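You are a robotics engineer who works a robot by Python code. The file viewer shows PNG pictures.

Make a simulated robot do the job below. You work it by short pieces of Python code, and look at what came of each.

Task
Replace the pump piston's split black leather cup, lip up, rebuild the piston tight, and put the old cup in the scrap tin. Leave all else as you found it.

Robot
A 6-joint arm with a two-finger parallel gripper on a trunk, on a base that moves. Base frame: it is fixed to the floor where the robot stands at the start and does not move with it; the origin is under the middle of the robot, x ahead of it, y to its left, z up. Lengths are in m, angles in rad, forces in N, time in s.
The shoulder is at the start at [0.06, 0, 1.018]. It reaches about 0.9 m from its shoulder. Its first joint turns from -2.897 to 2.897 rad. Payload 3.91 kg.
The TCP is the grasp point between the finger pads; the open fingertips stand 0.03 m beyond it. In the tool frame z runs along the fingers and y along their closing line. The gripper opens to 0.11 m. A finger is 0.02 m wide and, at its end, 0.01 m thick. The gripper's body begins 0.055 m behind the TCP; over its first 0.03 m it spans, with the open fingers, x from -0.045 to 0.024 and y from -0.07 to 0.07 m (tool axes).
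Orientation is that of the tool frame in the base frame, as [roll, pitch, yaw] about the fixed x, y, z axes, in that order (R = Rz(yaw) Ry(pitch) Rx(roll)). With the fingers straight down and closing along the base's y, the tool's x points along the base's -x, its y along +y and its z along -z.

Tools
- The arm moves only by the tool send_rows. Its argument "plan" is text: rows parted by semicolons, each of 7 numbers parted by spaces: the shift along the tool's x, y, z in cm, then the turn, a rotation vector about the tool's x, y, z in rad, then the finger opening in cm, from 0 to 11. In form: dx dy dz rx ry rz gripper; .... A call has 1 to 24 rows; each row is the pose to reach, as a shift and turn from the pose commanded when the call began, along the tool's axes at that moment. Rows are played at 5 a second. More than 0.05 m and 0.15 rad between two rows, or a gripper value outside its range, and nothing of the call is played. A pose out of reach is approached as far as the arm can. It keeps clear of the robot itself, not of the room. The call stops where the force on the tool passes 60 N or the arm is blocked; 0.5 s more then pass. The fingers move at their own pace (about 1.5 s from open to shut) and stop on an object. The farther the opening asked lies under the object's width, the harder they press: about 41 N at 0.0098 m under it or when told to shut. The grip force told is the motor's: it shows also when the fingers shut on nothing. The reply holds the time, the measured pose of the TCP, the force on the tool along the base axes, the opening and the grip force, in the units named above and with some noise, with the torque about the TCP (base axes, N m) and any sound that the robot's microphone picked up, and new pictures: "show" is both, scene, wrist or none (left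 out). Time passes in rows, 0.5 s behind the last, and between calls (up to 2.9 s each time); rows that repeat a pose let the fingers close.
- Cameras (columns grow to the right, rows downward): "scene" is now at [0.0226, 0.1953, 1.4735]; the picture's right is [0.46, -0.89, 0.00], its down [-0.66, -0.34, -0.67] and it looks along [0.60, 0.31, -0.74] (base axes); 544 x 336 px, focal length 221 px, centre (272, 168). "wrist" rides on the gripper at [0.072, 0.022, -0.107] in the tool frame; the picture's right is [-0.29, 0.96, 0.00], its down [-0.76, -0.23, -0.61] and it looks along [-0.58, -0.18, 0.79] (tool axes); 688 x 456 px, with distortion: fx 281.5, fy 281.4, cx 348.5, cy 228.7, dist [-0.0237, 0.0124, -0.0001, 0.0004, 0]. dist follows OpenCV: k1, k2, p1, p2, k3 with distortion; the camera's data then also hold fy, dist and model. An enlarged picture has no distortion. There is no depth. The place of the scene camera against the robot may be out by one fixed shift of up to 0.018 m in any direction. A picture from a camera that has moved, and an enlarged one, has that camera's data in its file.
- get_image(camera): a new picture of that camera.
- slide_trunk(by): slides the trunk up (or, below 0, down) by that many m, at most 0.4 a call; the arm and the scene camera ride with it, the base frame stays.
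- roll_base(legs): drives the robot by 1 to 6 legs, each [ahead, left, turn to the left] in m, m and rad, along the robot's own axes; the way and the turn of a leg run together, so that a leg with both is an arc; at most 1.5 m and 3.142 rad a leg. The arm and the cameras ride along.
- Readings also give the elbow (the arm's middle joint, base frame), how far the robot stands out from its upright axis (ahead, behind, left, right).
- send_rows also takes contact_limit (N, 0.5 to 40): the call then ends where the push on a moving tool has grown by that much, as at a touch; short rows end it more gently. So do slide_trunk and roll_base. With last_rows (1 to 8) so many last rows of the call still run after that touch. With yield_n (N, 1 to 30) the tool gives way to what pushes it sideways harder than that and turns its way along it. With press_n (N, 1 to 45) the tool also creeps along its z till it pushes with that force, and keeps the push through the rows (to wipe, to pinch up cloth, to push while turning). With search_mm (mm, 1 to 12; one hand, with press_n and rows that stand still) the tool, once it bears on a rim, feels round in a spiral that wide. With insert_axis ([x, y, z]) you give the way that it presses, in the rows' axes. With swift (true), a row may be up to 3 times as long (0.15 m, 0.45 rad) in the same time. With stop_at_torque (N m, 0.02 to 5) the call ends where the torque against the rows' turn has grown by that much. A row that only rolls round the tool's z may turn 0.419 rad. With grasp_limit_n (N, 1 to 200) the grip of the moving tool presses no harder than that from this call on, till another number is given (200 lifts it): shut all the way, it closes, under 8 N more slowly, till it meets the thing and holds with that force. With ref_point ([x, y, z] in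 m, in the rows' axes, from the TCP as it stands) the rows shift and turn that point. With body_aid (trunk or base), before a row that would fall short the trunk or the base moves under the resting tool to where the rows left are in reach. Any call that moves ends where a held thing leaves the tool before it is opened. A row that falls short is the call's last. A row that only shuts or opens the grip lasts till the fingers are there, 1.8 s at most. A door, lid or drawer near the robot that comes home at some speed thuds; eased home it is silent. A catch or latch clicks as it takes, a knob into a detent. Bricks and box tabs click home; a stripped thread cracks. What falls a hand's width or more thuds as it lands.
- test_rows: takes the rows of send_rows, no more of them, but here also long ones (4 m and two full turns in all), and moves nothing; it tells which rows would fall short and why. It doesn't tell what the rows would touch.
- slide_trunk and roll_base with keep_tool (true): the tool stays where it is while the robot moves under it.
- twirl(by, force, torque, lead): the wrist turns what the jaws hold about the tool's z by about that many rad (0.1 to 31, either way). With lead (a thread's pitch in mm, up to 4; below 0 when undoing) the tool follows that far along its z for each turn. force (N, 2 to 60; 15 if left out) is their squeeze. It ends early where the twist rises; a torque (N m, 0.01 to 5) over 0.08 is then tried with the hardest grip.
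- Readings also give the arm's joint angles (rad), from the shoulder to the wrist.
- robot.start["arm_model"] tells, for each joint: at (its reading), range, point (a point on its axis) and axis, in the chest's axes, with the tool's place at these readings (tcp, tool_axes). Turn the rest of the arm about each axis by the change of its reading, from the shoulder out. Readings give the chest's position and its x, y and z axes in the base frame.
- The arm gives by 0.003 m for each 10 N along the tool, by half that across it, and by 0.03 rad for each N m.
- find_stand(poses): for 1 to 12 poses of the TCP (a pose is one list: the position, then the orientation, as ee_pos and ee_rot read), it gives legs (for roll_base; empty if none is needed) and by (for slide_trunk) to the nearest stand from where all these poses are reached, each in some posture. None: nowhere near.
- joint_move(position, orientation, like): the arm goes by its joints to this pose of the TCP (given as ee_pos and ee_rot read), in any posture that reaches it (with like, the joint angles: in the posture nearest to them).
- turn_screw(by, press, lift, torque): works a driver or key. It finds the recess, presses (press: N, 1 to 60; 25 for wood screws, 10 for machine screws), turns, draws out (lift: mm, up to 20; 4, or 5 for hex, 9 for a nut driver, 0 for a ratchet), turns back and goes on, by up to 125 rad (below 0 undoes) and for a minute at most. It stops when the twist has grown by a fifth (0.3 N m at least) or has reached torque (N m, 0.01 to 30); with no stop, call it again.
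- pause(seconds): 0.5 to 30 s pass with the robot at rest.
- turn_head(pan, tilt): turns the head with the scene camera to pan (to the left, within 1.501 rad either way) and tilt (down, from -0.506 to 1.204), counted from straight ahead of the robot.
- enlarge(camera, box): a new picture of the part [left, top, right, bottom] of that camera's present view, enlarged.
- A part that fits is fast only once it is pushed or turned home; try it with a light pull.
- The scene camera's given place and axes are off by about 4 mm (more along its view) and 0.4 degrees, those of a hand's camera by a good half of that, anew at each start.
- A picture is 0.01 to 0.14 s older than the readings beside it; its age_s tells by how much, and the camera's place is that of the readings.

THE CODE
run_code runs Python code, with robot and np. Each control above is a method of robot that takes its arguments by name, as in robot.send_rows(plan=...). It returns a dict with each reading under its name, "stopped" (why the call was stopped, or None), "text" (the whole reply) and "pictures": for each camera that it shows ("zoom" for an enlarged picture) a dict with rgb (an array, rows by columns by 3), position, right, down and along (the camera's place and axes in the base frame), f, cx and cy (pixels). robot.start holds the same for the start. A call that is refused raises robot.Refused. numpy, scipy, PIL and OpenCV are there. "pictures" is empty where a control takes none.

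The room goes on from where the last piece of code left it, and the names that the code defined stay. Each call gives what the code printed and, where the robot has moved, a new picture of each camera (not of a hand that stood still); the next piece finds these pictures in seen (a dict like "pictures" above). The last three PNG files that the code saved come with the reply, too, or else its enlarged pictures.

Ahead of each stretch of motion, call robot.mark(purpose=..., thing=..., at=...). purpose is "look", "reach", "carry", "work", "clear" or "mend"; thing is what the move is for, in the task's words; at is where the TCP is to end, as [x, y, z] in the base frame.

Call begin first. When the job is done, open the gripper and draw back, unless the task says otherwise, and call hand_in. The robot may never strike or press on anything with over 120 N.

Request:
begin()

```text
The code runs in /workdir/runs/start0.
clock: 0.0
ee_pos: [0.4478, -0.1251, 1.0464]
ee_rot: [-3.141, 0.0, -3.139]
force: [0.0, -0.4, -0.8]
torque: [0.02, -0.03, -0.02]
gripper_width: 0.1101
grip_force: 0.0
joint angles: [0.311, 0.335, 0.0, 1.51, 0.0, 1.297, -0.311]
elbow: [0.1492, -0.0291, 1.3718]
trunk travel left (down, up): [-0.458, 0.132]
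robot x, y, heading: [0.0005, -0.0003, -0.0]
stands out: [0.496, 0.296, 0.296, 0.296]
chest position: [0.0008, 0.0006, 1.0173]
chest axes: [[1.0, 0.0, -0.0005], [0.0, 1.0, -0.0002], [0.0005, 0.0002, 1.0]]
head pan, tilt: [0.475, 0.831]
at 0 s; pictures: scene, wrist
```

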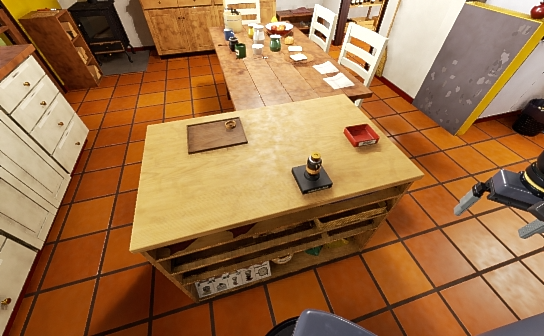

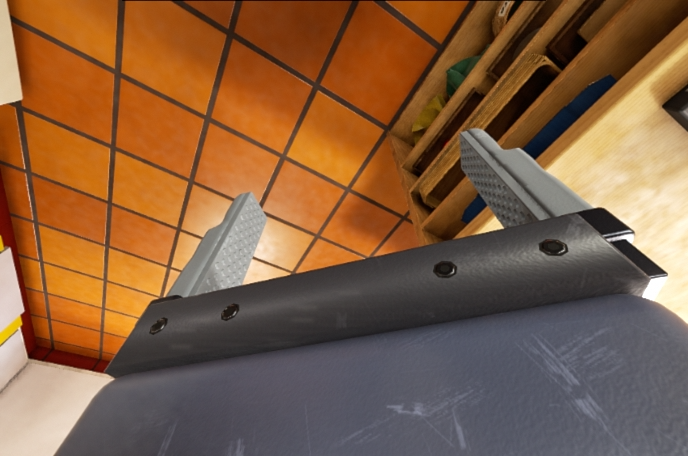

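```python
import json
print({k:(v if k not in('pictures',) else None) for k,v in robot.start.items()})
from PIL import Image
def save(p,name,scale=1):
    im=Image.fromarray(np.asarray(p['rgb']).astype(np.uint8))
    if scale!=1: im=im.resize((int(im.width*scale),int(im.height*scale)),Image.LANCZOS)
    im.save(name)
def info(p): return {k:v for k,v in p.items() if k!='rgb'}
Z={}
for n,b in dict(piston=[283,145,343,200],tray=[180,108,256,160],tin=[335,115,390,155]).items():
    r=robot.enlarge(camera='scene',box=b)
    Z[n]=r['pictures']['zoom']; save(Z[n],n+'.png'); print(info(Z[n]),Z[n]['rgb'].shape)
print(info(robot.start['pictures']['scene']),info(robot.start['pictures']['wrist']))
```

```text
{'stopped': None, 'text': 'clock: 0.0\nee_pos: [0.4478, -0.1251, 1.0464]\nee_rot: [-3.141, 0.0, -3.139]\nforce: [0.0, -0.4, -0.8]\ntorque: [0.02, -0.03, -0.02]\ngripper_width: 0.1101\ngrip_force: 0.0\njoint angles: [0.311, 0.335, 0.0, 1.51, 0.0, 1.297, -0.311]\nelbow: [0.1492, -0.0291, 1.3718]\ntrunk travel left (down, up): [-0.458, 0.132]\nrobot x, y, heading: [0.0005, -0.0003, -0.0]\nstands out: [0.496, 0.296, 0.296, 0.296]\nchest position: [0.0008, 0.0006, 1.0173]\nchest axes: [[1.0, 0.0, -0.0005], [0.0, 1.0, -0.0002], [0.0005, 0.0002, 1.0]]\nhead pan, tilt: [0.475, 0.831]', 'clock': 0.0, 'ee_pos': [0.4478, -0.1251, 1.0464], 'ee_rot': [-3.141, 0.0, -3.139], 'force': [0.0, -0.4, -0.8], 'torque': [0.02, -0.03, -0.02], 'gripper_width': 0.1101, 'grip_force': 0.0, 'joint angles': [0.311, 0.335, 0.0, 1.51, 0.0, 1.297, -0.311], 'elbow': [0.1492, -0.0291, 1.3718], 'trunk travel left (down, up)': [-0.458, 0.132], 'robot x, y, heading': [0.0005, -0.0003, -0.0], 'stands out': [0.496, 0.296, 0.296, 0.296], 'chest position': [0.0008, 0.0006, 1.0173], 'chest axes': [[1.0, 0.0, -0.0005],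 [0.0, 1.0, -0.0002], [0.0005, 0.0002, 1.0]], 'head pan, tilt': [0.475, 0.831], 'pictures': None, 'arm_model': {'at': [0.31032, 0.33475, 0.0, 1.51058, 0.0, 1.29643, -0.31015], 'range': [[-2.86234, 2.86234], [-1.46608, 2.05949], [0.0, 0.0], [0.03491, 2.6529], [-2.86234, 2.86234], [-2.00713, 2.00713], [-3.00197, 3.00197]], 'point': [[0.0596, -0.0002, -0.1654], [0.0595, -0.0002, 0.0002], [0.0936, -0.0112, 0.1033], [0.1462, -0.0281, 0.3539], [0.237, -0.0572, 0.2959], [0.4465, -0.1244, 0.2341], [0.4465, -0.1244, 0.1641]], 'axis': [[0.0005, 0.0002, -1.0], [0.3053, 0.9523, 0.0004], [0.0, 0.0, 0.0], [0.3053, 0.9523, 0.0004], [0.9168, -0.2938, -0.2706], [0.3053, 0.9523, 0.0003], [0.0005, 0.0002, -1.0]], 'slides': [False, False, False, False, False, False, False], 'tcp': [0.4466, -0.1243, 0.0291], 'tool_axes': [[-1.0, 0.0001, -0.0005], [0.0001, 1.0, 0.0002], [0.0005, 0.0002, -1.0]]}}
{'position': array([0.0226, 0.1953, 1.4735]), 'right': array([ 0.4571, -0.8894,  0.    ]), 'down': array([-0.6571, -0.3377, -0.6739]), 'along': array([ 0.5994,  0.3081, -0.7388]), 'f': 1349.6, 'cx': 21.5, 'cy': 140.5, 'age_s': 0.042} (336, 544, 3)
{'position': array([0.0226, 0.1953, 1.4735]), 'right': array([ 0.4571, -0.8894,  0.    ]), 'down': array([-0.6571, -0.3377, -0.6739]), 'along': array([ 0.5994,  0.3081, -0.7388]), 'f': 1427.5, 'cx': 620.9, 'cy': 387.7, 'age_s': 0.042} (336, 544, 3)
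{'position': array([0.0226, 0.1953, 1.4735]), 'right': array([ 0.4571, -0.8894,  0.    ]), 'down': array([-0.6571, -0.3377, -0.6739]), 'along': array([ 0.5994,  0.3081, -0.7388]), 'f': 1855.7, 'cx': -488.2, 'cy': 445.2, 'age_s': 0.042} (336, 544, 3)
{'position': array([0.0226, 0.1953, 1.4735]), 'right': array([ 0.4571, -0.8894,  0.    ]), 'down': array([-0.6571, -0.3377, -0.6739]), 'along': array([ 0.5994,  0.3081, -0.7388]), 'f': 220.9, 'cx': 272.0, 'cy': 168.0, 'age_s': 0.042} {'position': array([ 0.3753, -0.1031,  1.153 ]), 'right': array([ 2.910e-01,  9.567e-01, -6.000e-04]), 'down': array([ 0.7599, -0.2307,  0.6077]), 'along': array([ 0.5812, -0.1773, -0.7942]), 'f': 281.5, 'cx': 348.5, 'cy': 228.7, 'fy': 281.4, 'dist': array([-0.0237,  0.0124, -0.0001,  0.0004,  0.    ]), 'model': 'radial', 'age_s': 0.025}
at 0 s; pictures: piston.png, tray.png, tin.png
```

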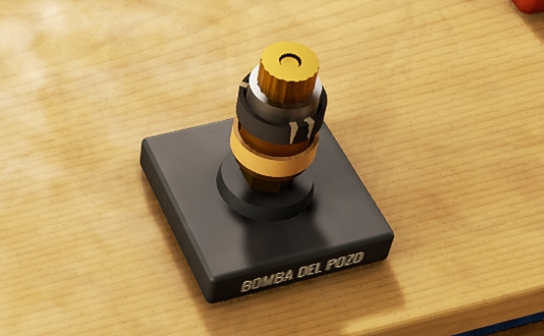

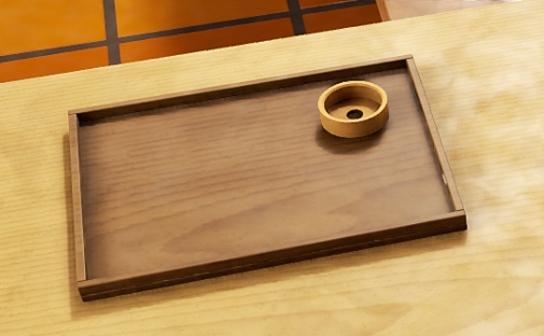

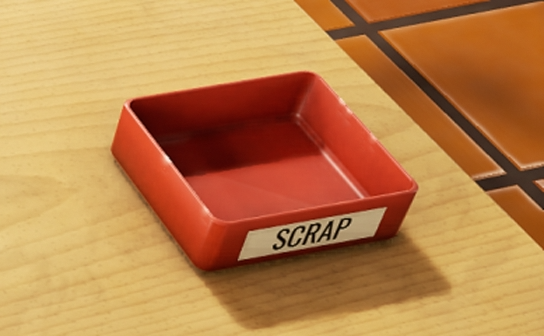

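```python
for n,b in dict(p2=[297,149,331,183],p3=[303,150,327,170],cup=[218,116,242,134]).items():
    r=robot.enlarge(camera='scene',box=b)
    Z[n]=r['pictures']['zoom']; save(Z[n],n+'.png',2); print(info(Z[n]),Z[n]['rgb'].shape)
```

```text
{'position': array([0.0226, 0.1953, 1.4735]), 'right': array([ 0.4571, -0.8894,  0.    ]), 'down': array([-0.6571, -0.3377, -0.6739]), 'along': array([ 0.5994,  0.3081, -0.7388]), 'f': 2183.2, 'cx': -143.1, 'cy': 187.8, 'age_s': 0.042} (336, 544, 3)
{'position': array([0.0226, 0.1953, 1.4735]), 'right': array([ 0.4571, -0.8894,  0.    ]), 'down': array([-0.6571, -0.3377, -0.6739]), 'along': array([ 0.5994,  0.3081, -0.7388]), 'f': 3534.6, 'cx': -416.0, 'cy': 296.0, 'age_s': 0.042} (336, 544, 3)
{'position': array([0.0226, 0.1953, 1.4735]), 'right': array([ 0.4571, -0.8894,  0.    ]), 'down': array([-0.6571, -0.3377, -0.6739]), 'along': array([ 0.5994,  0.3081, -0.7388]), 'f': 3534.6, 'cx': 944.0, 'cy': 856.0, 'age_s': 0.042} (336, 544, 3)
at 0 s; pictures: p2.png, p3.png, cup.png
```

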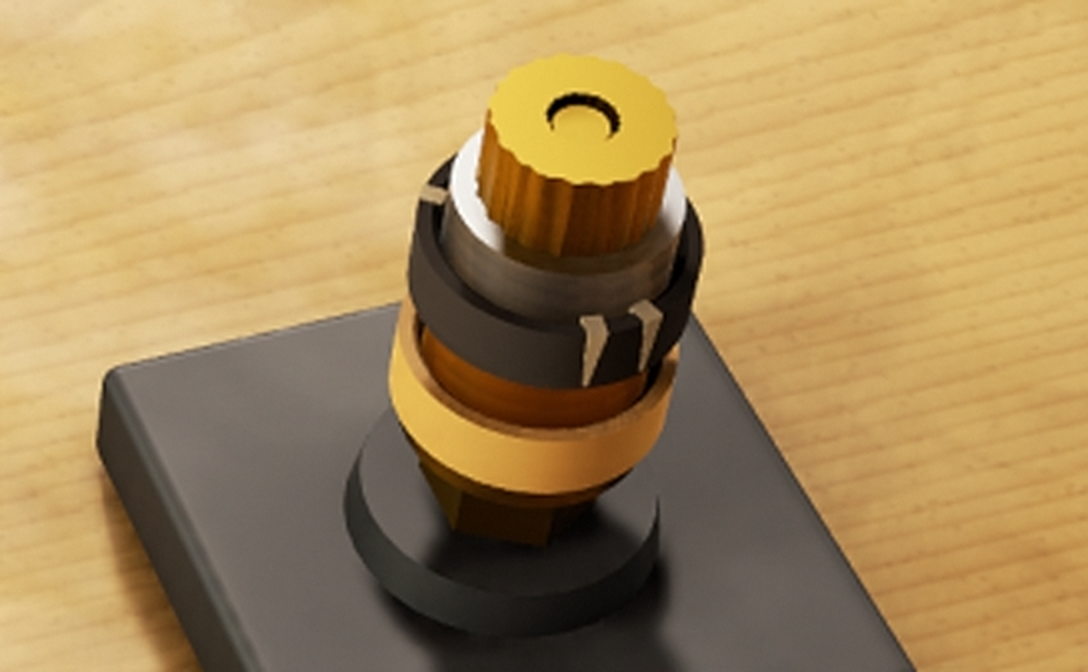

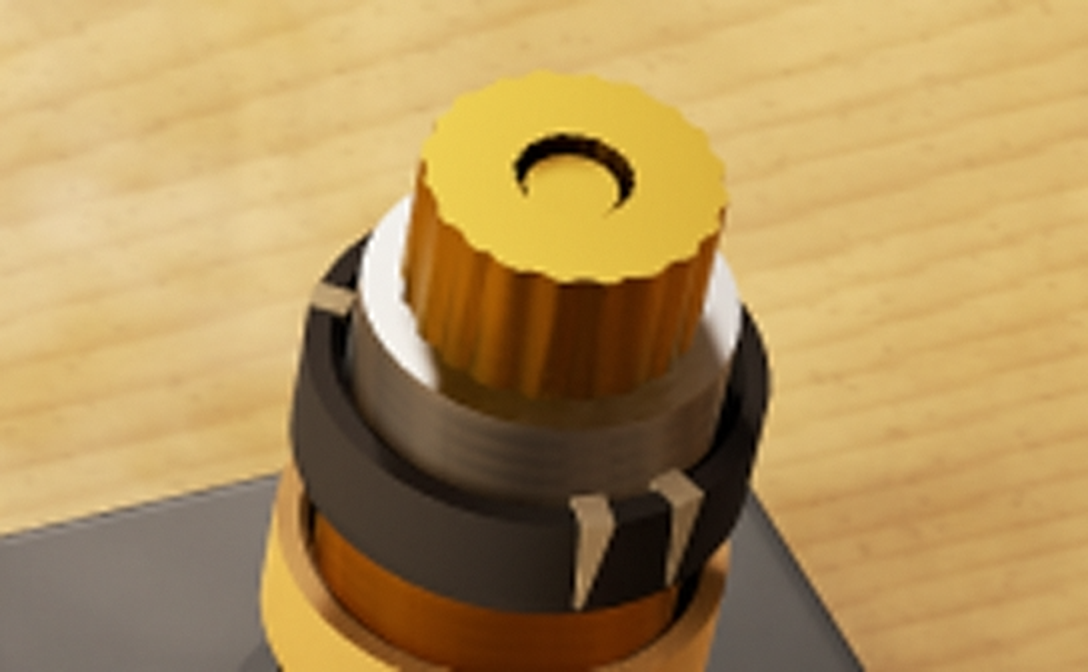

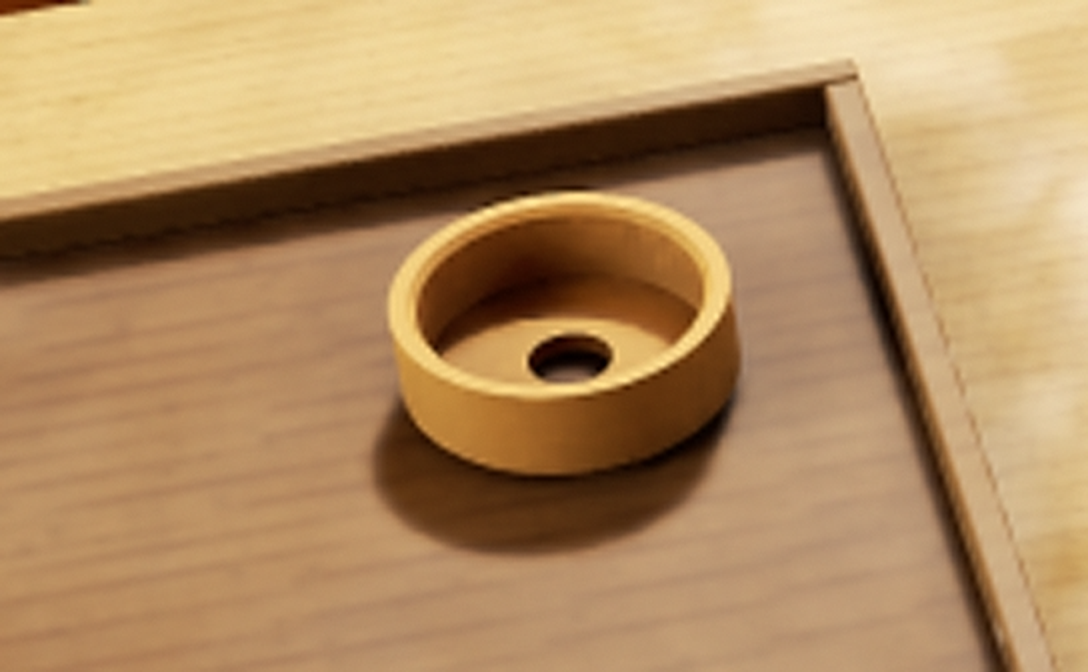

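```python
import cv2
from scipy.spatial.transform import Rotation as Rot
def ray(p,u,v):
    if 'dist' in p and p.get('dist') is not None:
        K=np.array([[p['f'],0,p['cx']],[0,p.get('fy',p['f']),p['cy']],[0,0,1]])
        x,y=cv2.undistortPoints(np.array([[[u,v]]],float),K,np.array(p['dist'],float))[0,0]
    else:
        x=(u-p['cx'])/p['f']; y=(v-p['cy'])/p.get('fy',p['f'])
    d=x*np.array(p['right'])+y*np.array(p['down'])+np.array(p['along'])
    return np.array(p['position']),d/np.linalg.norm(d)
def atz(p,u,v,z):
    o,d=ray(p,u,v); return o+d*(z-o[2])/d[2]
def proj(p,X):
    X=np.atleast_2d(X)-np.array(p['position'])
    z=X@np.array(p['along']); x=X@np.array(p['right'])/z; y=X@np.array(p['down'])/z
    if 'dist' in p and p.get('dist') is not None:
        k1,k2,p1,p2,k3=p['dist']; r2=x*x+y*y; s=1+k1*r2+k2*r2**2+k3*r2**3
        x,y=x*s+2*p1*x*y+p2*(r2+2*x*x), y*s+p1*(r2+2*y*y)+2*p2*x*y
    return np.c_[x*p['f']+p['cx'],y*p.get('fy',p['f'])+p['cy']]
def tri(rays):
    A=np.zeros((3,3));b=np.zeros(3)
    for o,d in rays:
        M=np.eye(3)-np.outer(d,d);A+=M;b+=M@o
    X=np.linalg.solve(A,b)
    return X,[float(np.linalg.norm(np.cross(X-o,d))) for o,d in rays]
r=robot.enlarge(camera='wrist',box=[608,70,688,150]); Z['w1']=r['pictures']['zoom']; save(Z['w1'],'w1.png'); print(info(Z['w1']),Z['w1']['rgb'].shape)
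r=robot.enlarge(camera='wrist',box=[370,0,688,270]); Z['w2']=r['pictures']['zoom']; save(Z['w2'],'w2.png',1.5); print(info(Z['w2']),Z['w2']['rgb'].shape)
r=robot.enlarge(camera='scene',box=[270,150,440,280]); Z['s2']=r['pictures']['zoom']; save(Z['s2'],'s2.png',2); print(info(Z['s2']))
```

```text
{'position': array([ 0.3753, -0.1031,  1.153 ]), 'right': array([ 2.910e-01,  9.567e-01, -6.000e-04]), 'down': array([ 0.7599, -0.2307,  0.6077]), 'along': array([ 0.5812, -0.1773, -0.7942]), 'f': 1569.7, 'cx': -1271.9, 'cy': 893.6, 'age_s': 0.025} (452, 688, 3)
{'position': array([ 0.3753, -0.1031,  1.153 ]), 'right': array([ 2.910e-01,  9.567e-01, -6.000e-04]), 'down': array([ 0.7599, -0.2307,  0.6077]), 'along': array([ 0.5812, -0.1773, -0.7942]), 'f': 466.9, 'cx': 105.0, 'cy': 383.1, 'age_s': 0.025} (452, 688, 3)
{'position': array([0.0226, 0.1953, 1.4735]), 'right': array([ 0.4571, -0.8894,  0.    ]), 'down': array([-0.6571, -0.3377, -0.6739]), 'along': array([ 0.5994,  0.3081, -0.7388]), 'f': 571.0, 'cx': 57.5, 'cy': 46.5, 'age_s': 0.042}
at 0 s; pictures: w1.png, w2.png, s2.png
```

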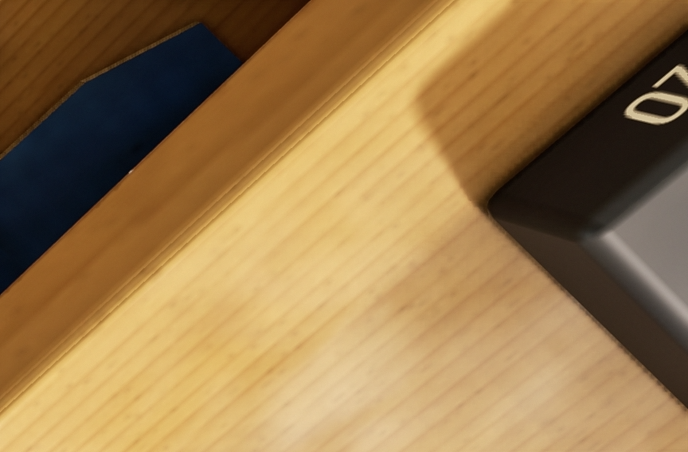

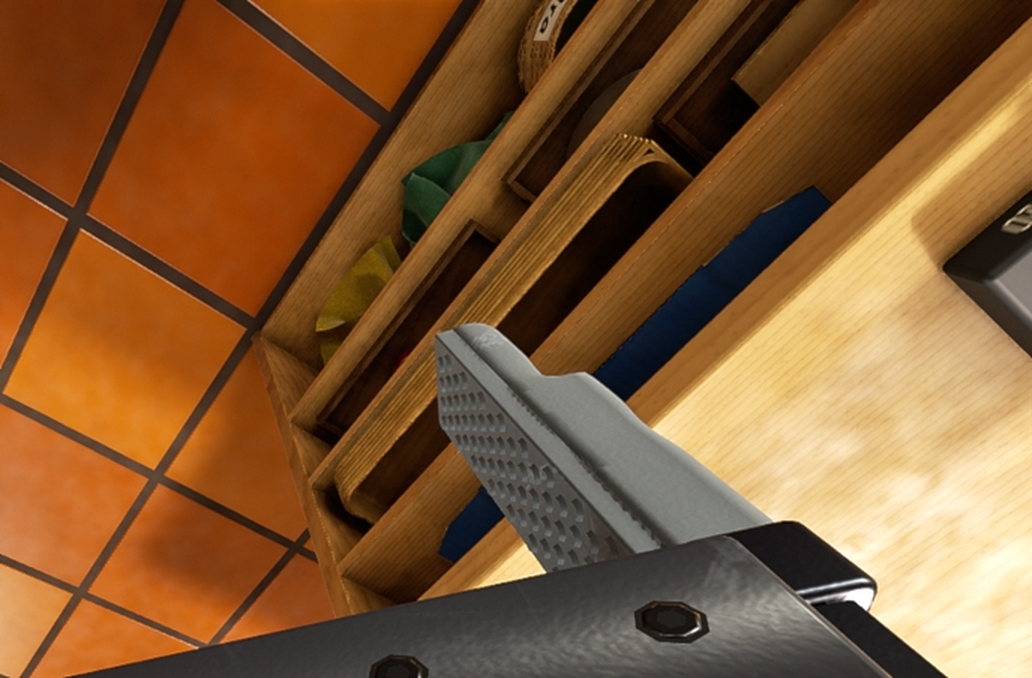

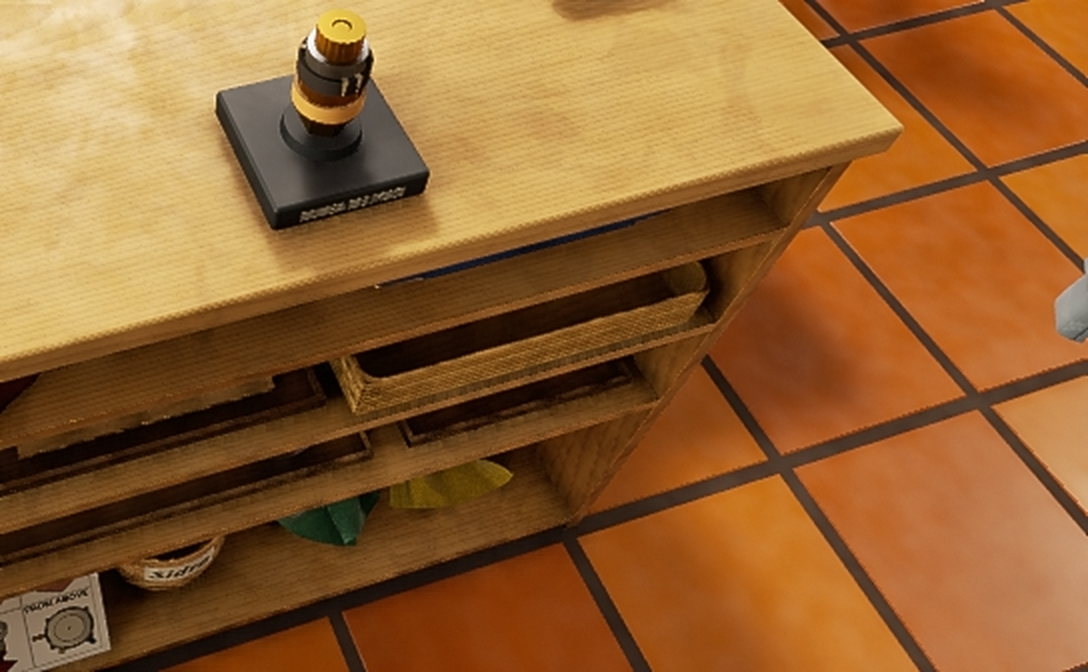

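```python
X,e=tri([ray(Z['piston'],388,258),ray(Z['w1'],487,208)]);print('bottom corner',X,e)
X2,e=tri([ray(Z['piston'],392,236),ray(Z['w1'],587,238)]);print('top corner',X2,e)
X3,e=tri([ray(Z['piston'],358,257),ray(Z['w1'],657,109)]);print('O',X3,e)
print('floor',tri([ray(Z['s2'],570/2,533/2),ray(Z['w2'],253/1.5,328/1.5)]), tri([ray(Z['s2'],781/2,463/2),ray(Z['w2'],155/1.5,477/1.5)]))
S0=robot.start['pictures']['scene']
zt=X[2]
for n,(u,v) in dict(FL=(130,250),FR=(424,174),BR=(344,94),BL=(147,125)).items(): print(n,atz(S0,u,v,zt))
print('cup',atz(Z['cup'],570/2,360/2,zt+0.008))
for uv in [(80,300),(467,229),(412,68),(70,125)]: print('tray',atz(Z['tray'],*uv,zt))
for uv in [(205,270),(395,236),(110,152)]: print('tin',atz(Z['tin'],*uv,zt))
for uv in [(210,303),(388,258),(140,165)]: print('stand',atz(Z['piston'],*uv,zt))
r=robot.enlarge(camera='scene',box=[190,255,280,303]); save(r['pictures']['zoom'],'sheet.png',2)
```

```text
bottom corner [0.56857382 0.22442293 0.81003174] [0.00663091315239911, 0.006630913152399135]
top corner [0.56973307 0.22650181 0.82982215] [0.00626481447730135, 0.006264814477301384]
O [0.5518688  0.2401188  0.82047519] [0.006991635849003702, 0.006991635849003684]
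floor (array([ 0.76776711, -0.06043744,  0.05190081]), [0.00807040213721438, 0.008070402137214308]) (array([ 0.96846161, -0.27925953,  0.07202007]), [0.011306152309526979, 0.011306152309527228])
FL [0.0639552  0.70145692 0.81003174]
FR [ 0.80785598 -0.07904486  0.81003174]
BR [1.27506791 0.36514329 0.81003174]
BL [0.53432759 1.15303706 0.81003174]
cup [0.7102377  0.77402779 0.81803174]
tray [0.46646841 0.82875801 0.81003174]
tray [0.64538495 0.63655622 0.81003174]
tray [0.78966829 0.77526457 0.81003174]
tray [0.60959418 0.96528378 0.81003174]
tin [0.84035828 0.20291162 0.81003174]
tin [0.91448876 0.11809562 0.81003174]
tin [0.91506522 0.27373293 0.81003174]
stand [0.49525349 0.31118499 0.81003174]
stand [0.57695637 0.22622553 0.81003174]
stand [0.57703181 0.39307435 0.81003174]
at 0 s; pictures: sheet.png
```

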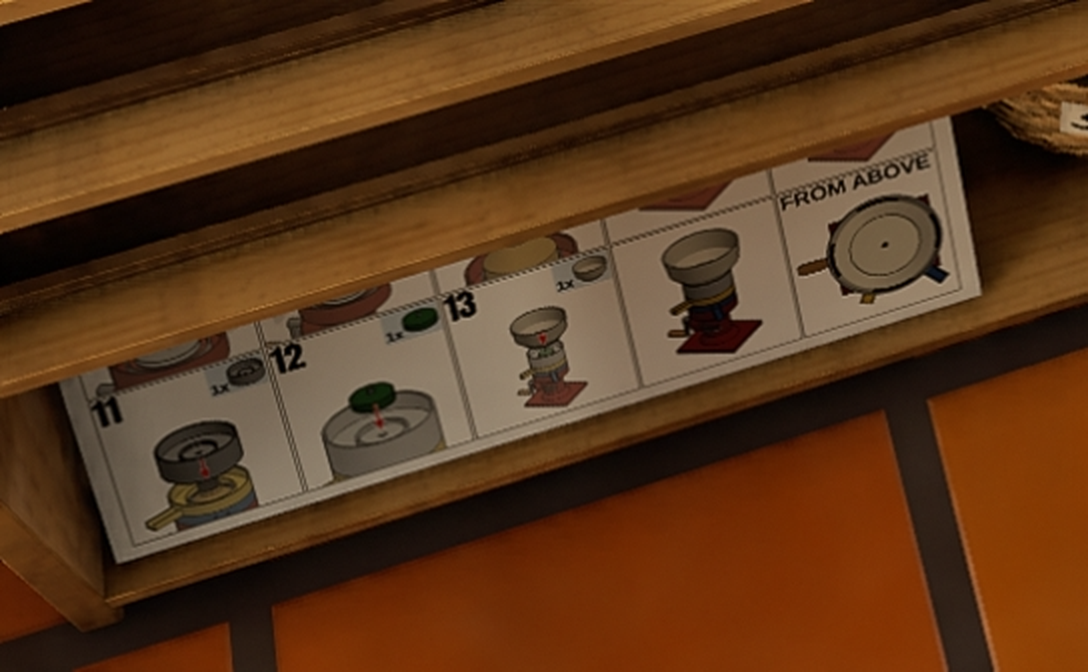

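```python
r=robot.enlarge(camera='scene',box=[340,150,544,300]); Z['s3']=r['pictures']['zoom']; save(Z['s3'],'s3.png',2)
r=robot.enlarge(camera='scene',box=[444,180,544,245]); Z['s4']=r['pictures']['zoom']; save(Z['s4'],'s4.png',2)
r=robot.enlarge(camera='wrist',box=[60,0,480,280]); Z['w3']=r['pictures']['zoom']; save(Z['w3'],'w3.png',2)
print(proj(Z['s4'],[[0.4478+a,-0.1251+b,1.0164] for a in(-.01,.01) for b in (0.055,0.065,-0.055,-0.065)])*2)
```

```text
[[202.69107453 440.82719541]
 [151.00635105 422.21421841]
 [815.85897754 661.64447576]
 [876.00673127 683.30520413]
 [198.40146989 369.64325697]
 [147.93398513 351.88134908]
 [796.04653252 579.98297573]
 [854.56432262 600.57816891]]
at 0 s; pictures: s3.png, s4.png, w3.png
```

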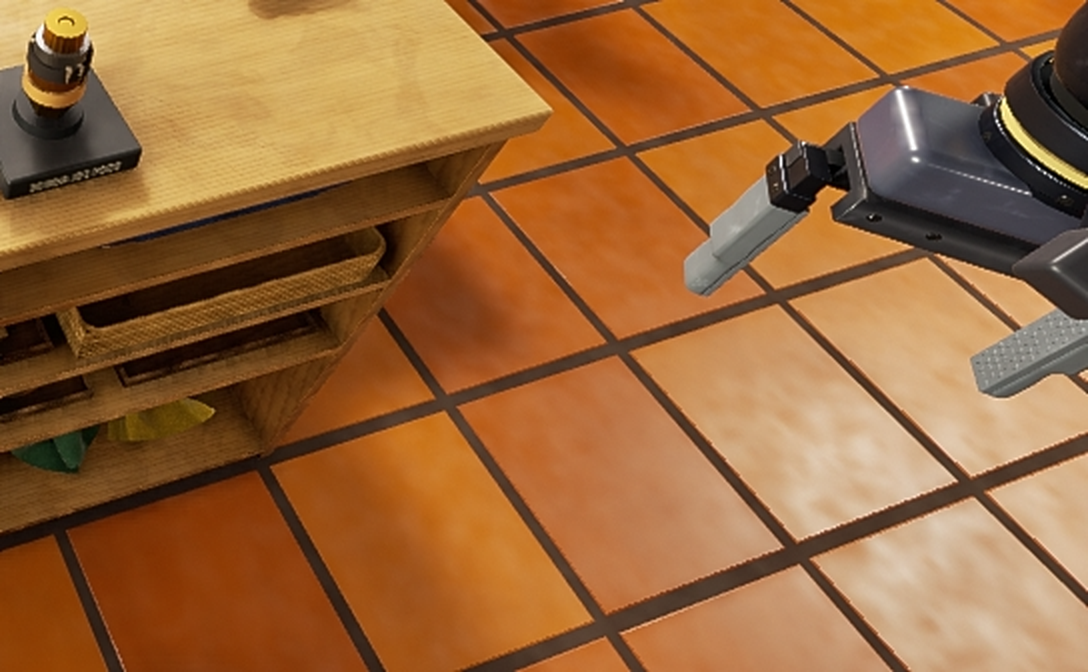

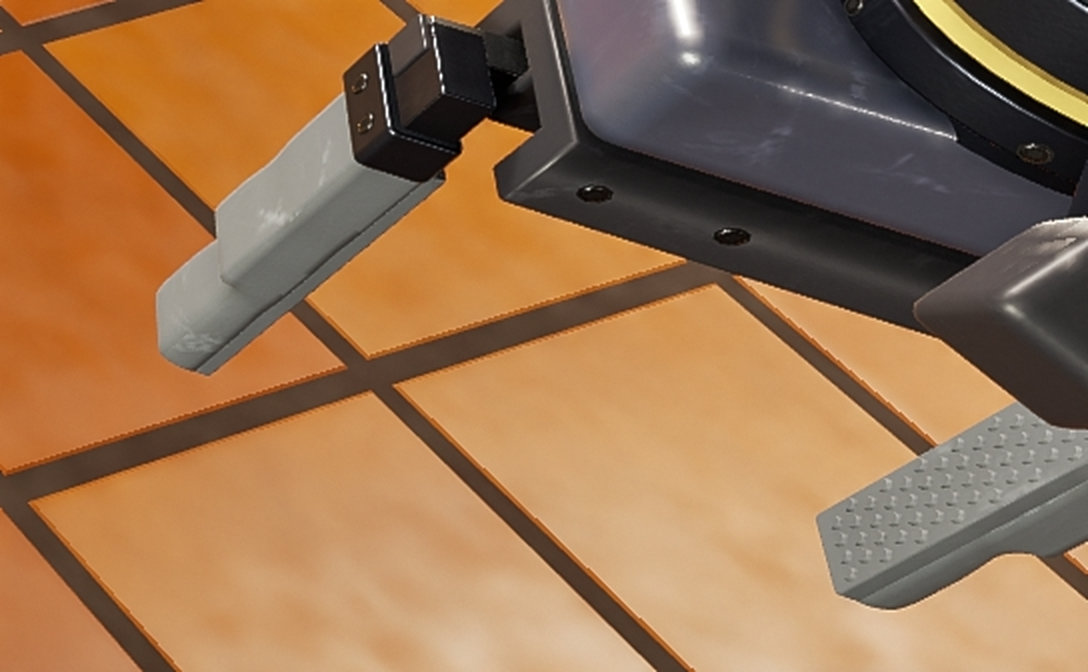

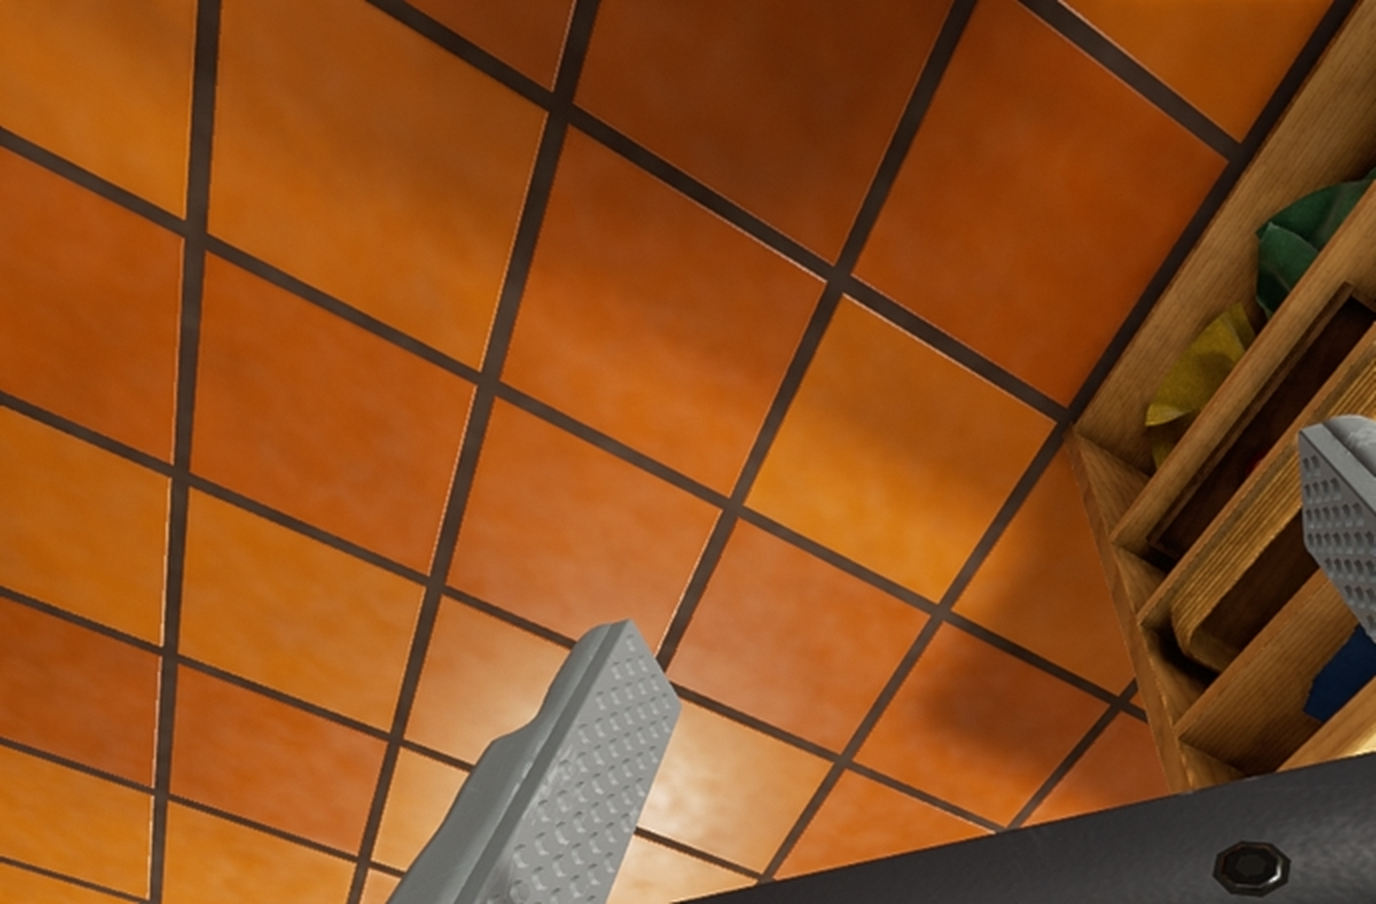

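```python
from scipy.optimize import least_squares
def corr(p,c):
    # c: shift (camera axes) + rotation vector (camera axes)
    q=dict(p); A=np.c_[p['right'],p['down'],p['along']]
    q['position']=np.array(p['position'])+A@c[:3]
    A2=A@Rot.from_rotvec(c[3:6]).as_matrix()
    q['right'],q['down'],q['along']=A2.T
    return q
fl=[((262,463),(1067,417)),((447,402),(941,611)),((617,347),(841,762)),((778,296),(765,879)),((60,527),(1238,156)),((607,626),(733,507))]
pts=[(('piston',388,258),('w1',487,208)),(('piston',392,236),('w1',587,238)),(('piston',358,257),('w1',657,109))]
R0=Rot.from_euler('xyz',robot.start['ee_rot']).as_matrix(); P0=np.array(robot.start['ee_pos'])
def res(x):
    cs,cw=x[:6],x[6:12]; hw,tz=x[12:14]; out=[]
    for a,b in fl:
        X=atz(corr(Z['w3'],cw),b[0]/2,b[1]/2,0); out+=list((proj(corr(Z['s3'],cs),X)[0]-np.array(a)/2)/1.0)
    for a,b in pts:
        X,e=tri([ray(corr(Z[a[0]],cs),*a[1:]),ray(corr(Z[b[0]],cw),*b[1:])]); out.append(e[0]/0.001)
    for t,uv in [((hw,-0.055,tz),(837,594)),((-hw,-0.055,tz),(816,518)),((hw,0.055,tz),(207,375))]:
        out+=list((proj(corr(Z['s4'],cs),P0+R0@t)[0]-np.array(uv)/2)/2)
    for t,uv in [((hw,-0.055,tz),(630,619)),((-hw,-0.055,tz),(681,702)),((hw,0.055,tz),(1298,432)),((-hw,0.055,tz),(1304,545))]:
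        out+=list((proj(corr(Z['w3'],cw),P0+R0@t)[0]-np.array(uv)/2)/1.5)
    out+=list(cs[:3]/0.012)+list(cs[3:]/0.007)+list(cw[:3]/0.0025)+list(cw[3:]/0.004)+[(hw-0.01)/0.001,(tz-0.03)/0.001]
    return np.array(out)
s=least_squares(res,np.r_[np.zeros(12),0.01,0.03],x_scale=0.01); print(s.x.round(4),s.fun.round(1))
cs,cw=s.x[:6],s.x[6:12]
for a,b in pts: print(tri([ray(corr(Z[a[0]],cs),*a[1:]),ray(corr(Z[b[0]],cw),*b[1:])]))
zt=tri([ray(corr(Z['piston'],cs),388,258),ray(corr(Z['w1'],cw),487,208)])[0][2]
C=lambda n:corr(Z[n],cs)
Z['S0']=S0
T={n:atz(C('S0'),u,v,zt) for n,(u,v) in dict(FL=(130,250),FR=(424,174),BR=(344,94),BL=(147,125)).items()}; print(T)
t=T['FL']-T['FR']; t/=np.linalg.norm(t); n=np.array([t[1],-t[0],0]); print(n,np.arctan2(n[1],n[0]))
nt=lambda X:np.round([X@n,X@t,X[2]],4)
for k in T: print(k,nt(T[k]))
print('cup',nt(atz(C('cup'),570/2,360/2,zt+0.008)))
for uv in [(80,300),(467,229),(412,68),(70,125)]: print('tray',nt(atz(C('tray'),*uv,zt)))
for uv in [(205,270),(395,236),(110,152)]: print('tin',nt(atz(C('tin'),*uv,zt)))
for uv in [(210,303),(388,258),(140,165)]: print('stand',nt(atz(C('piston'),*uv,zt)))
print('foot',nt(atz(C('s2'),570/2,527/2,0)))
```

```text
[ 0.0048  0.0106  0.0079 -0.0037  0.0007  0.006  -0.0025  0.0027  0.0057
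 -0.003   0.0013 -0.0048  0.0093  0.0295] [-0.8 -0.  -0.7  0.2  1.9  0.  -0.3 -0.  -0.4  0.4  0.  -0.2  0.2  0.6
  0.3 -0.6 -0.2 -0.3 -0.2  1.1  0.6  0.4 -0.   0.1  0.9 -0.4  0.  -0.1
 -0.5  0.4  0.9  0.7 -0.5  0.1  0.9 -1.   1.1  2.3 -0.7  0.3 -1.2 -0.7
 -0.5]
(array([0.56751954, 0.2187673 , 0.80237235]), [0.00021314004171780739, 0.0002131400417177648])
(array([0.5683967 , 0.22060965, 0.82254077]), [0.0005650129310341948, 0.0005650129310339909])
(array([0.5508401 , 0.23443001, 0.81284053]), [0.0003068908692527486, 0.0003068908692525867])
{'FL': array([0.06289443, 0.69317503, 0.80237235]), 'FR': array([ 0.79209359, -0.08339788,  0.80237235]), 'BR': array([1.25174515, 0.35178303, 0.80237235]), 'BL': array([0.53081659, 1.1368246 , 0.80237235])}
[0.72899268 0.68452149 0.        ] 0.7539471005161821
FL [0.5203 0.4623 0.8024]
FR [ 0.5203 -0.603   0.8024]
BR [ 1.1533 -0.6004  0.8024]
BL [1.1651 0.4654 0.8024]
cup [1.0313 0.0732 0.8104]
tray [0.8953 0.2786 0.8024]
tray [0.8916 0.0188 0.8024]
tray [1.0887 0.0202 0.8024]
tray [1.0904 0.279  0.8024]
tin [ 0.7351 -0.4236  0.8024]
tin [ 0.7301 -0.5341  0.8024]
tin [ 0.8363 -0.4234  0.8024]
stand [ 0.5627 -0.1126  0.8024]
stand [ 0.5632 -0.2289  0.8024]
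stand [ 0.6769 -0.1094  0.8024]
foot [ 0.5317 -0.5917  0.    ]
at 0 s; pictures: none, as the robot has not moved
```

```python
th=np.arctan2(n[1],n[0]); goal=(0.195*n-0.06*t)[:2]
V=np.array([[np.sin(th),-(1-np.cos(th))],[1-np.cos(th),np.sin(th)]])/th
al=np.linalg.solve(V,goal); print(al,th)
end=(0.195+0.4478)*n+(-0.06-0.125)*t+[0,0,1.046]
robot.mark(purpose='reach',thing='pump piston',at=end.tolist())
r=robot.roll_base(legs=[[float(al[0]),float(al[1]),float(th)]]); print(r['text'])
robot.mark(purpose='look',thing='pump piston',at=r['ee_pos'])
r=robot.turn_head(pan=-0.42,tilt=0.83); print(r['text']); last=r; print(info(r['pictures']['scene']))
```

```text
[0.20829261 0.01637932] 0.7539471005161821
clock: 2.5
ee_pos: [0.5975, 0.3087, 1.0464]
ee_rot: [3.141, -0.002, -2.389]
force: [1.0, -0.6, 0.5]
torque: [-0.02, 0.01, -0.01]
gripper_width: 0.1101
grip_force: 0.1
joint angles: [0.311, 0.335, 0.0, 1.511, 0.0, 1.297, -0.309]
elbow: [0.3127, 0.1737, 1.3733]
trunk travel left (down, up): [-0.458, 0.132]
robot x, y, heading: [0.1885, 0.0893, 0.758]
stands out: [0.496, 0.296, 0.296, 0.296]
chest position: [0.188, 0.0923, 1.0174]
chest axes: [[0.7283, 0.6852, -0.0004], [-0.6852, 0.7283, -0.0002], [0.0001, 0.0004, 1.0]]
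head pan, tilt: [0.475, 0.831]
clock: 4.1
ee_pos: [0.5976, 0.3084, 1.0463]
ee_rot: [3.141, -0.002, -2.389]
force: [1.0, 0.1, -0.1]
torque: [0.02, -0.03, 0.01]
gripper_width: 0.1101
grip_force: 0.1
joint angles: [0.311, 0.335, 0.0, 1.511, 0.0, 1.297, -0.311]
elbow: [0.3127, 0.1737, 1.3733]
trunk travel left (down, up): [-0.458, 0.132]
robot x, y, heading: [0.1884, 0.0892, 0.757]
stands out: [0.496, 0.296, 0.296, 0.296]
chest position: [0.188, 0.0923, 1.0174]
chest axes: [[0.7287, 0.6848, -0.0005], [-0.6848, 0.7287, -0.0002], [0.0002, 0.0005, 1.0]]
head pan, tilt: [-0.422, 0.831]
{'position': array([0.1261, 0.1929, 1.4735]), 'right': array([ 3.265e-01, -9.452e-01,  4.000e-04]), 'down': array([-0.6981, -0.2414, -0.6741]), 'along': array([ 0.6372,  0.2198, -0.7387]), 'f': 220.9, 'cx': 272.0, 'cy': 168.0, 'age_s': 0.049}
at 4 s; pictures: scene, wrist
```

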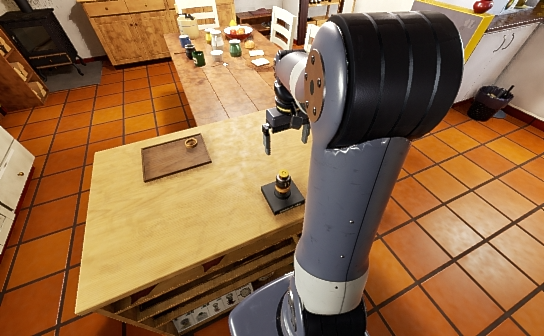

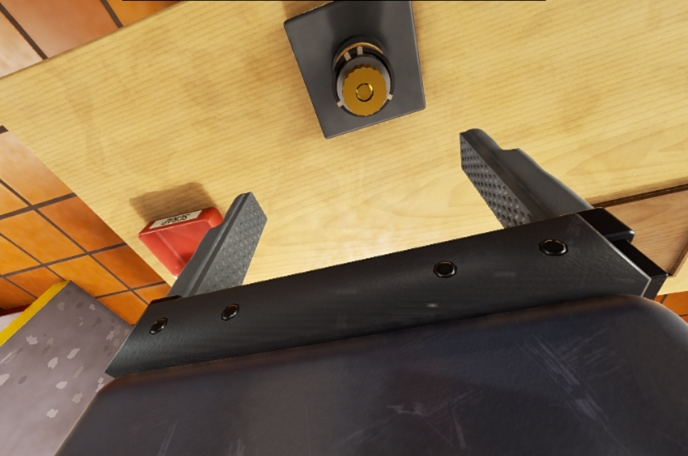

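```python
def zoom(name,cam,box,sc=2):
    r=robot.enlarge(camera=cam,box=[int(round(b)) for b in box]); Z[name]=r['pictures']['zoom']; Z[name]['cam']=cam
    save(Z[name],name+'.png',sc); return Z[name]
Z['S1']=seen['scene'];Z['W1']=seen['wrist']
zoom('a_s','scene',[256,166,312,218]); zoom('a_w','wrist',[275,0,435,145]); zoom('a_w2','wrist',[320,45,410,125])
for k in('a_s','a_w','a_w2'): print(info(Z[k]))
```

```text
{'position': array([0.1261, 0.1929, 1.4735]), 'right': array([ 3.265e-01, -9.452e-01,  4.000e-04]), 'down': array([-0.6981, -0.2414, -0.6741]), 'along': array([ 0.6372,  0.2198, -0.7387]), 'f': 1427.5, 'cx': 194.5, 'cy': 12.9, 'age_s': 0.049, 'cam': 'scene'}
{'position': array([0.5304, 0.274 , 1.1551]), 'right': array([-0.4429,  0.8966, -0.0009]), 'down': array([0.7123, 0.3524, 0.6069]), 'along': array([ 0.5444,  0.2682, -0.7947]), 'f': 865.1, 'cx': 324.0, 'cy': 710.0, 'age_s': 0.032, 'cam': 'wrist'}
{'position': array([0.5304, 0.274 , 1.1551]), 'right': array([-0.4429,  0.8966, -0.0009]), 'down': array([0.7123, 0.3524, 0.6069]), 'along': array([ 0.5444,  0.2682, -0.7947]), 'f': 1568.1, 'cx': 251.4, 'cy': 1031.8, 'age_s': 0.032, 'cam': 'wrist'}
at 4 s; pictures: a_s.png, a_w.png, a_w2.png
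```

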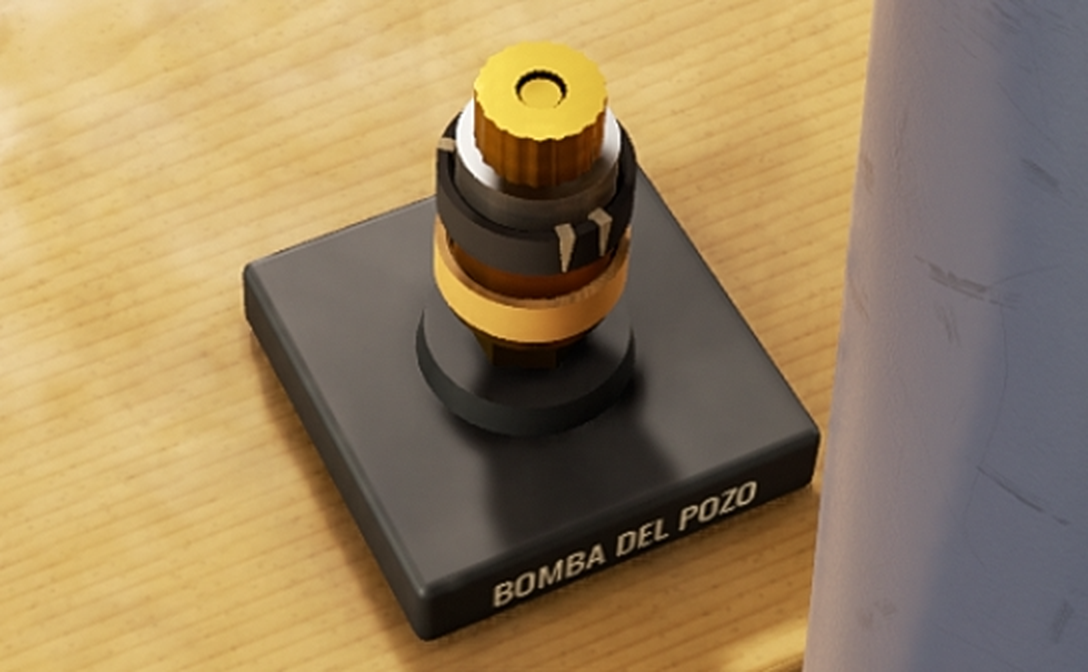

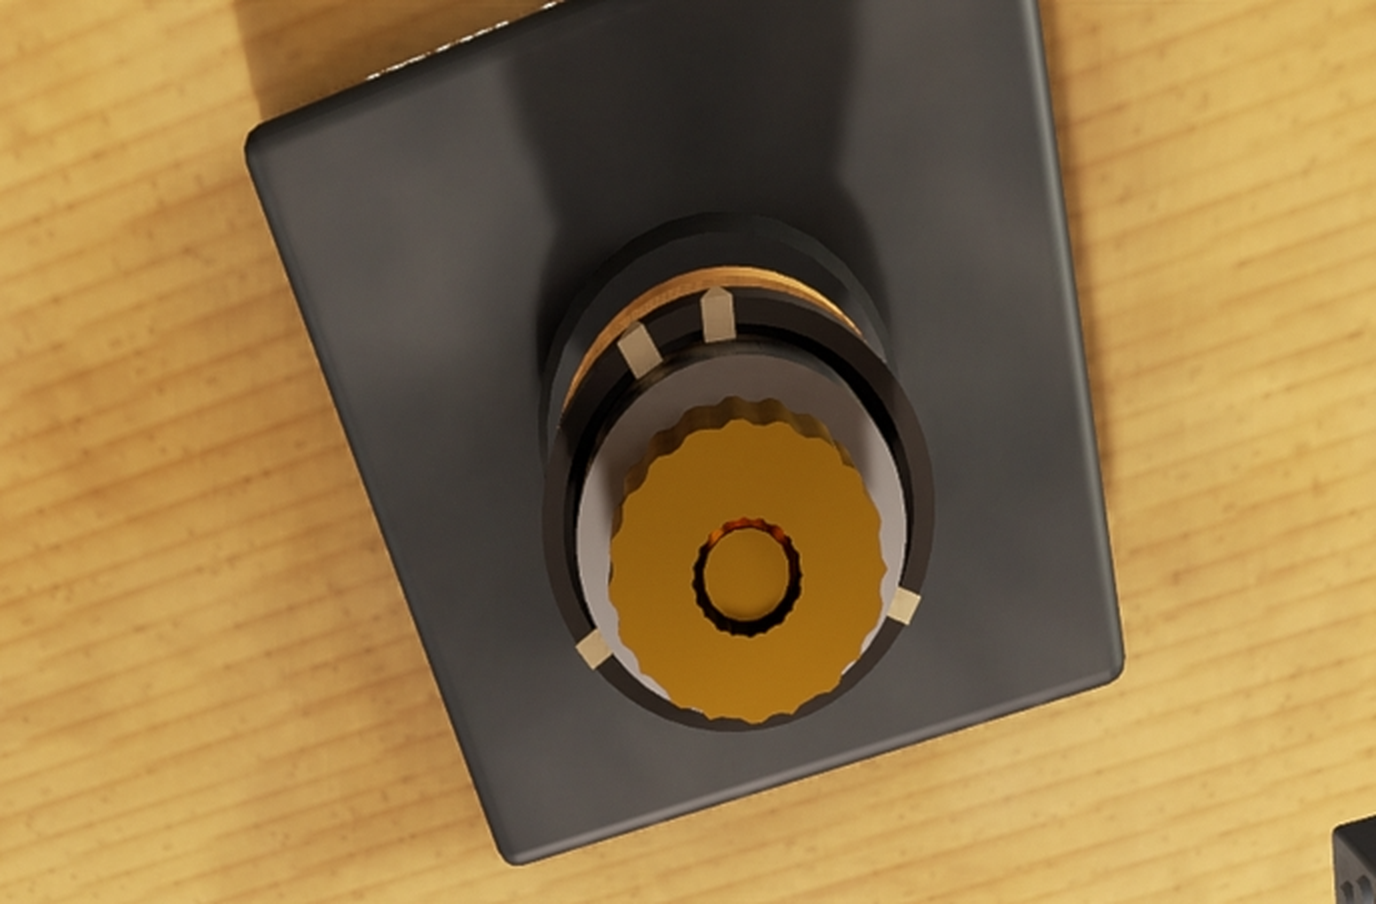

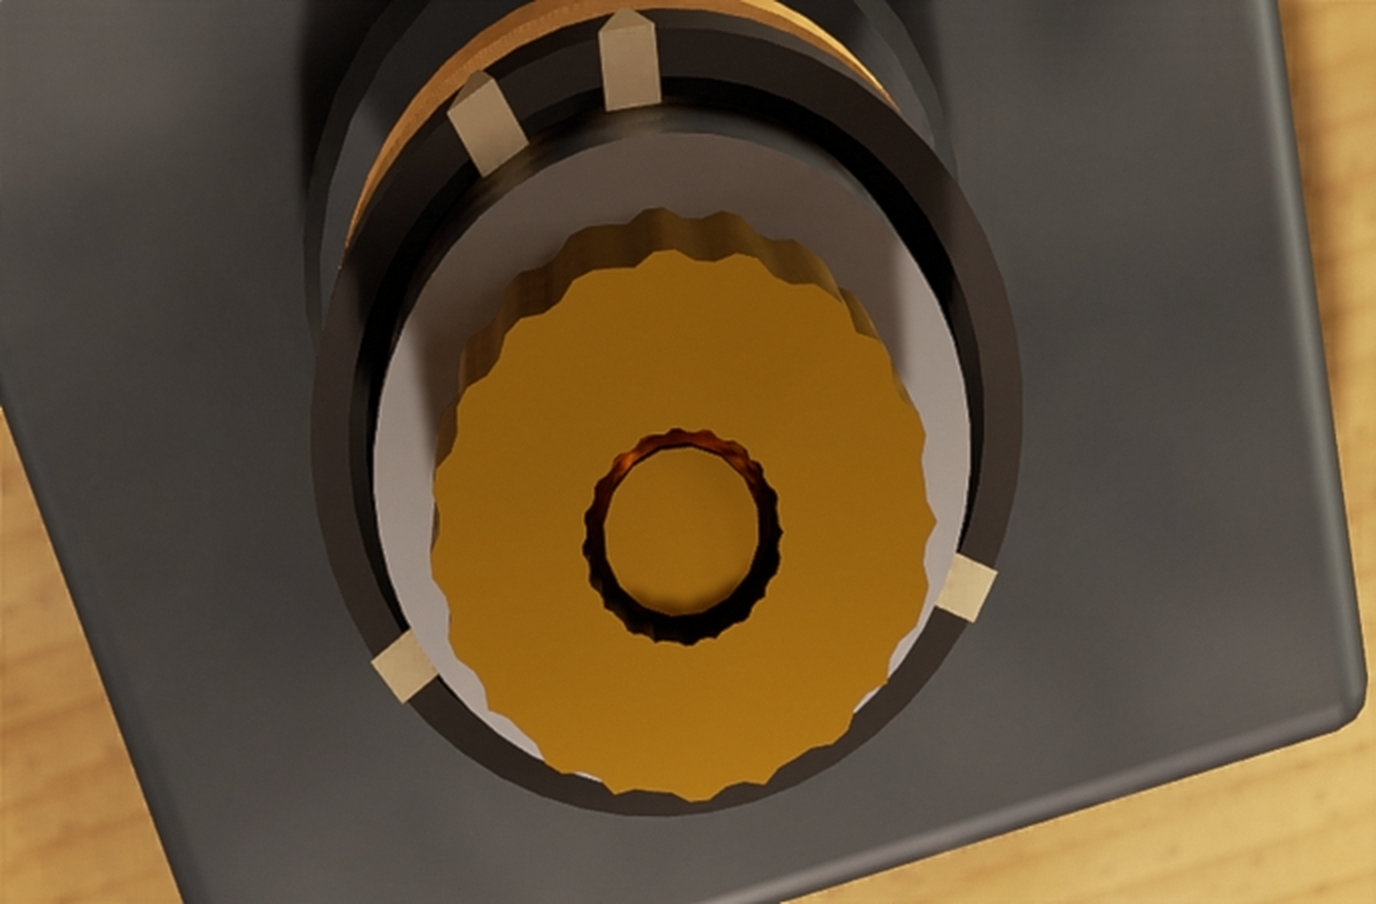

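```python
zoom('a_s2','scene',[268,168,300,200]); zoom('a_cup','scene',[175,130,210,154]); zoom('a_tin','wrist',[125,195,235,285])
```

```text
at 4 s; pictures: a_s2.png, a_cup.png, a_tin.png
```

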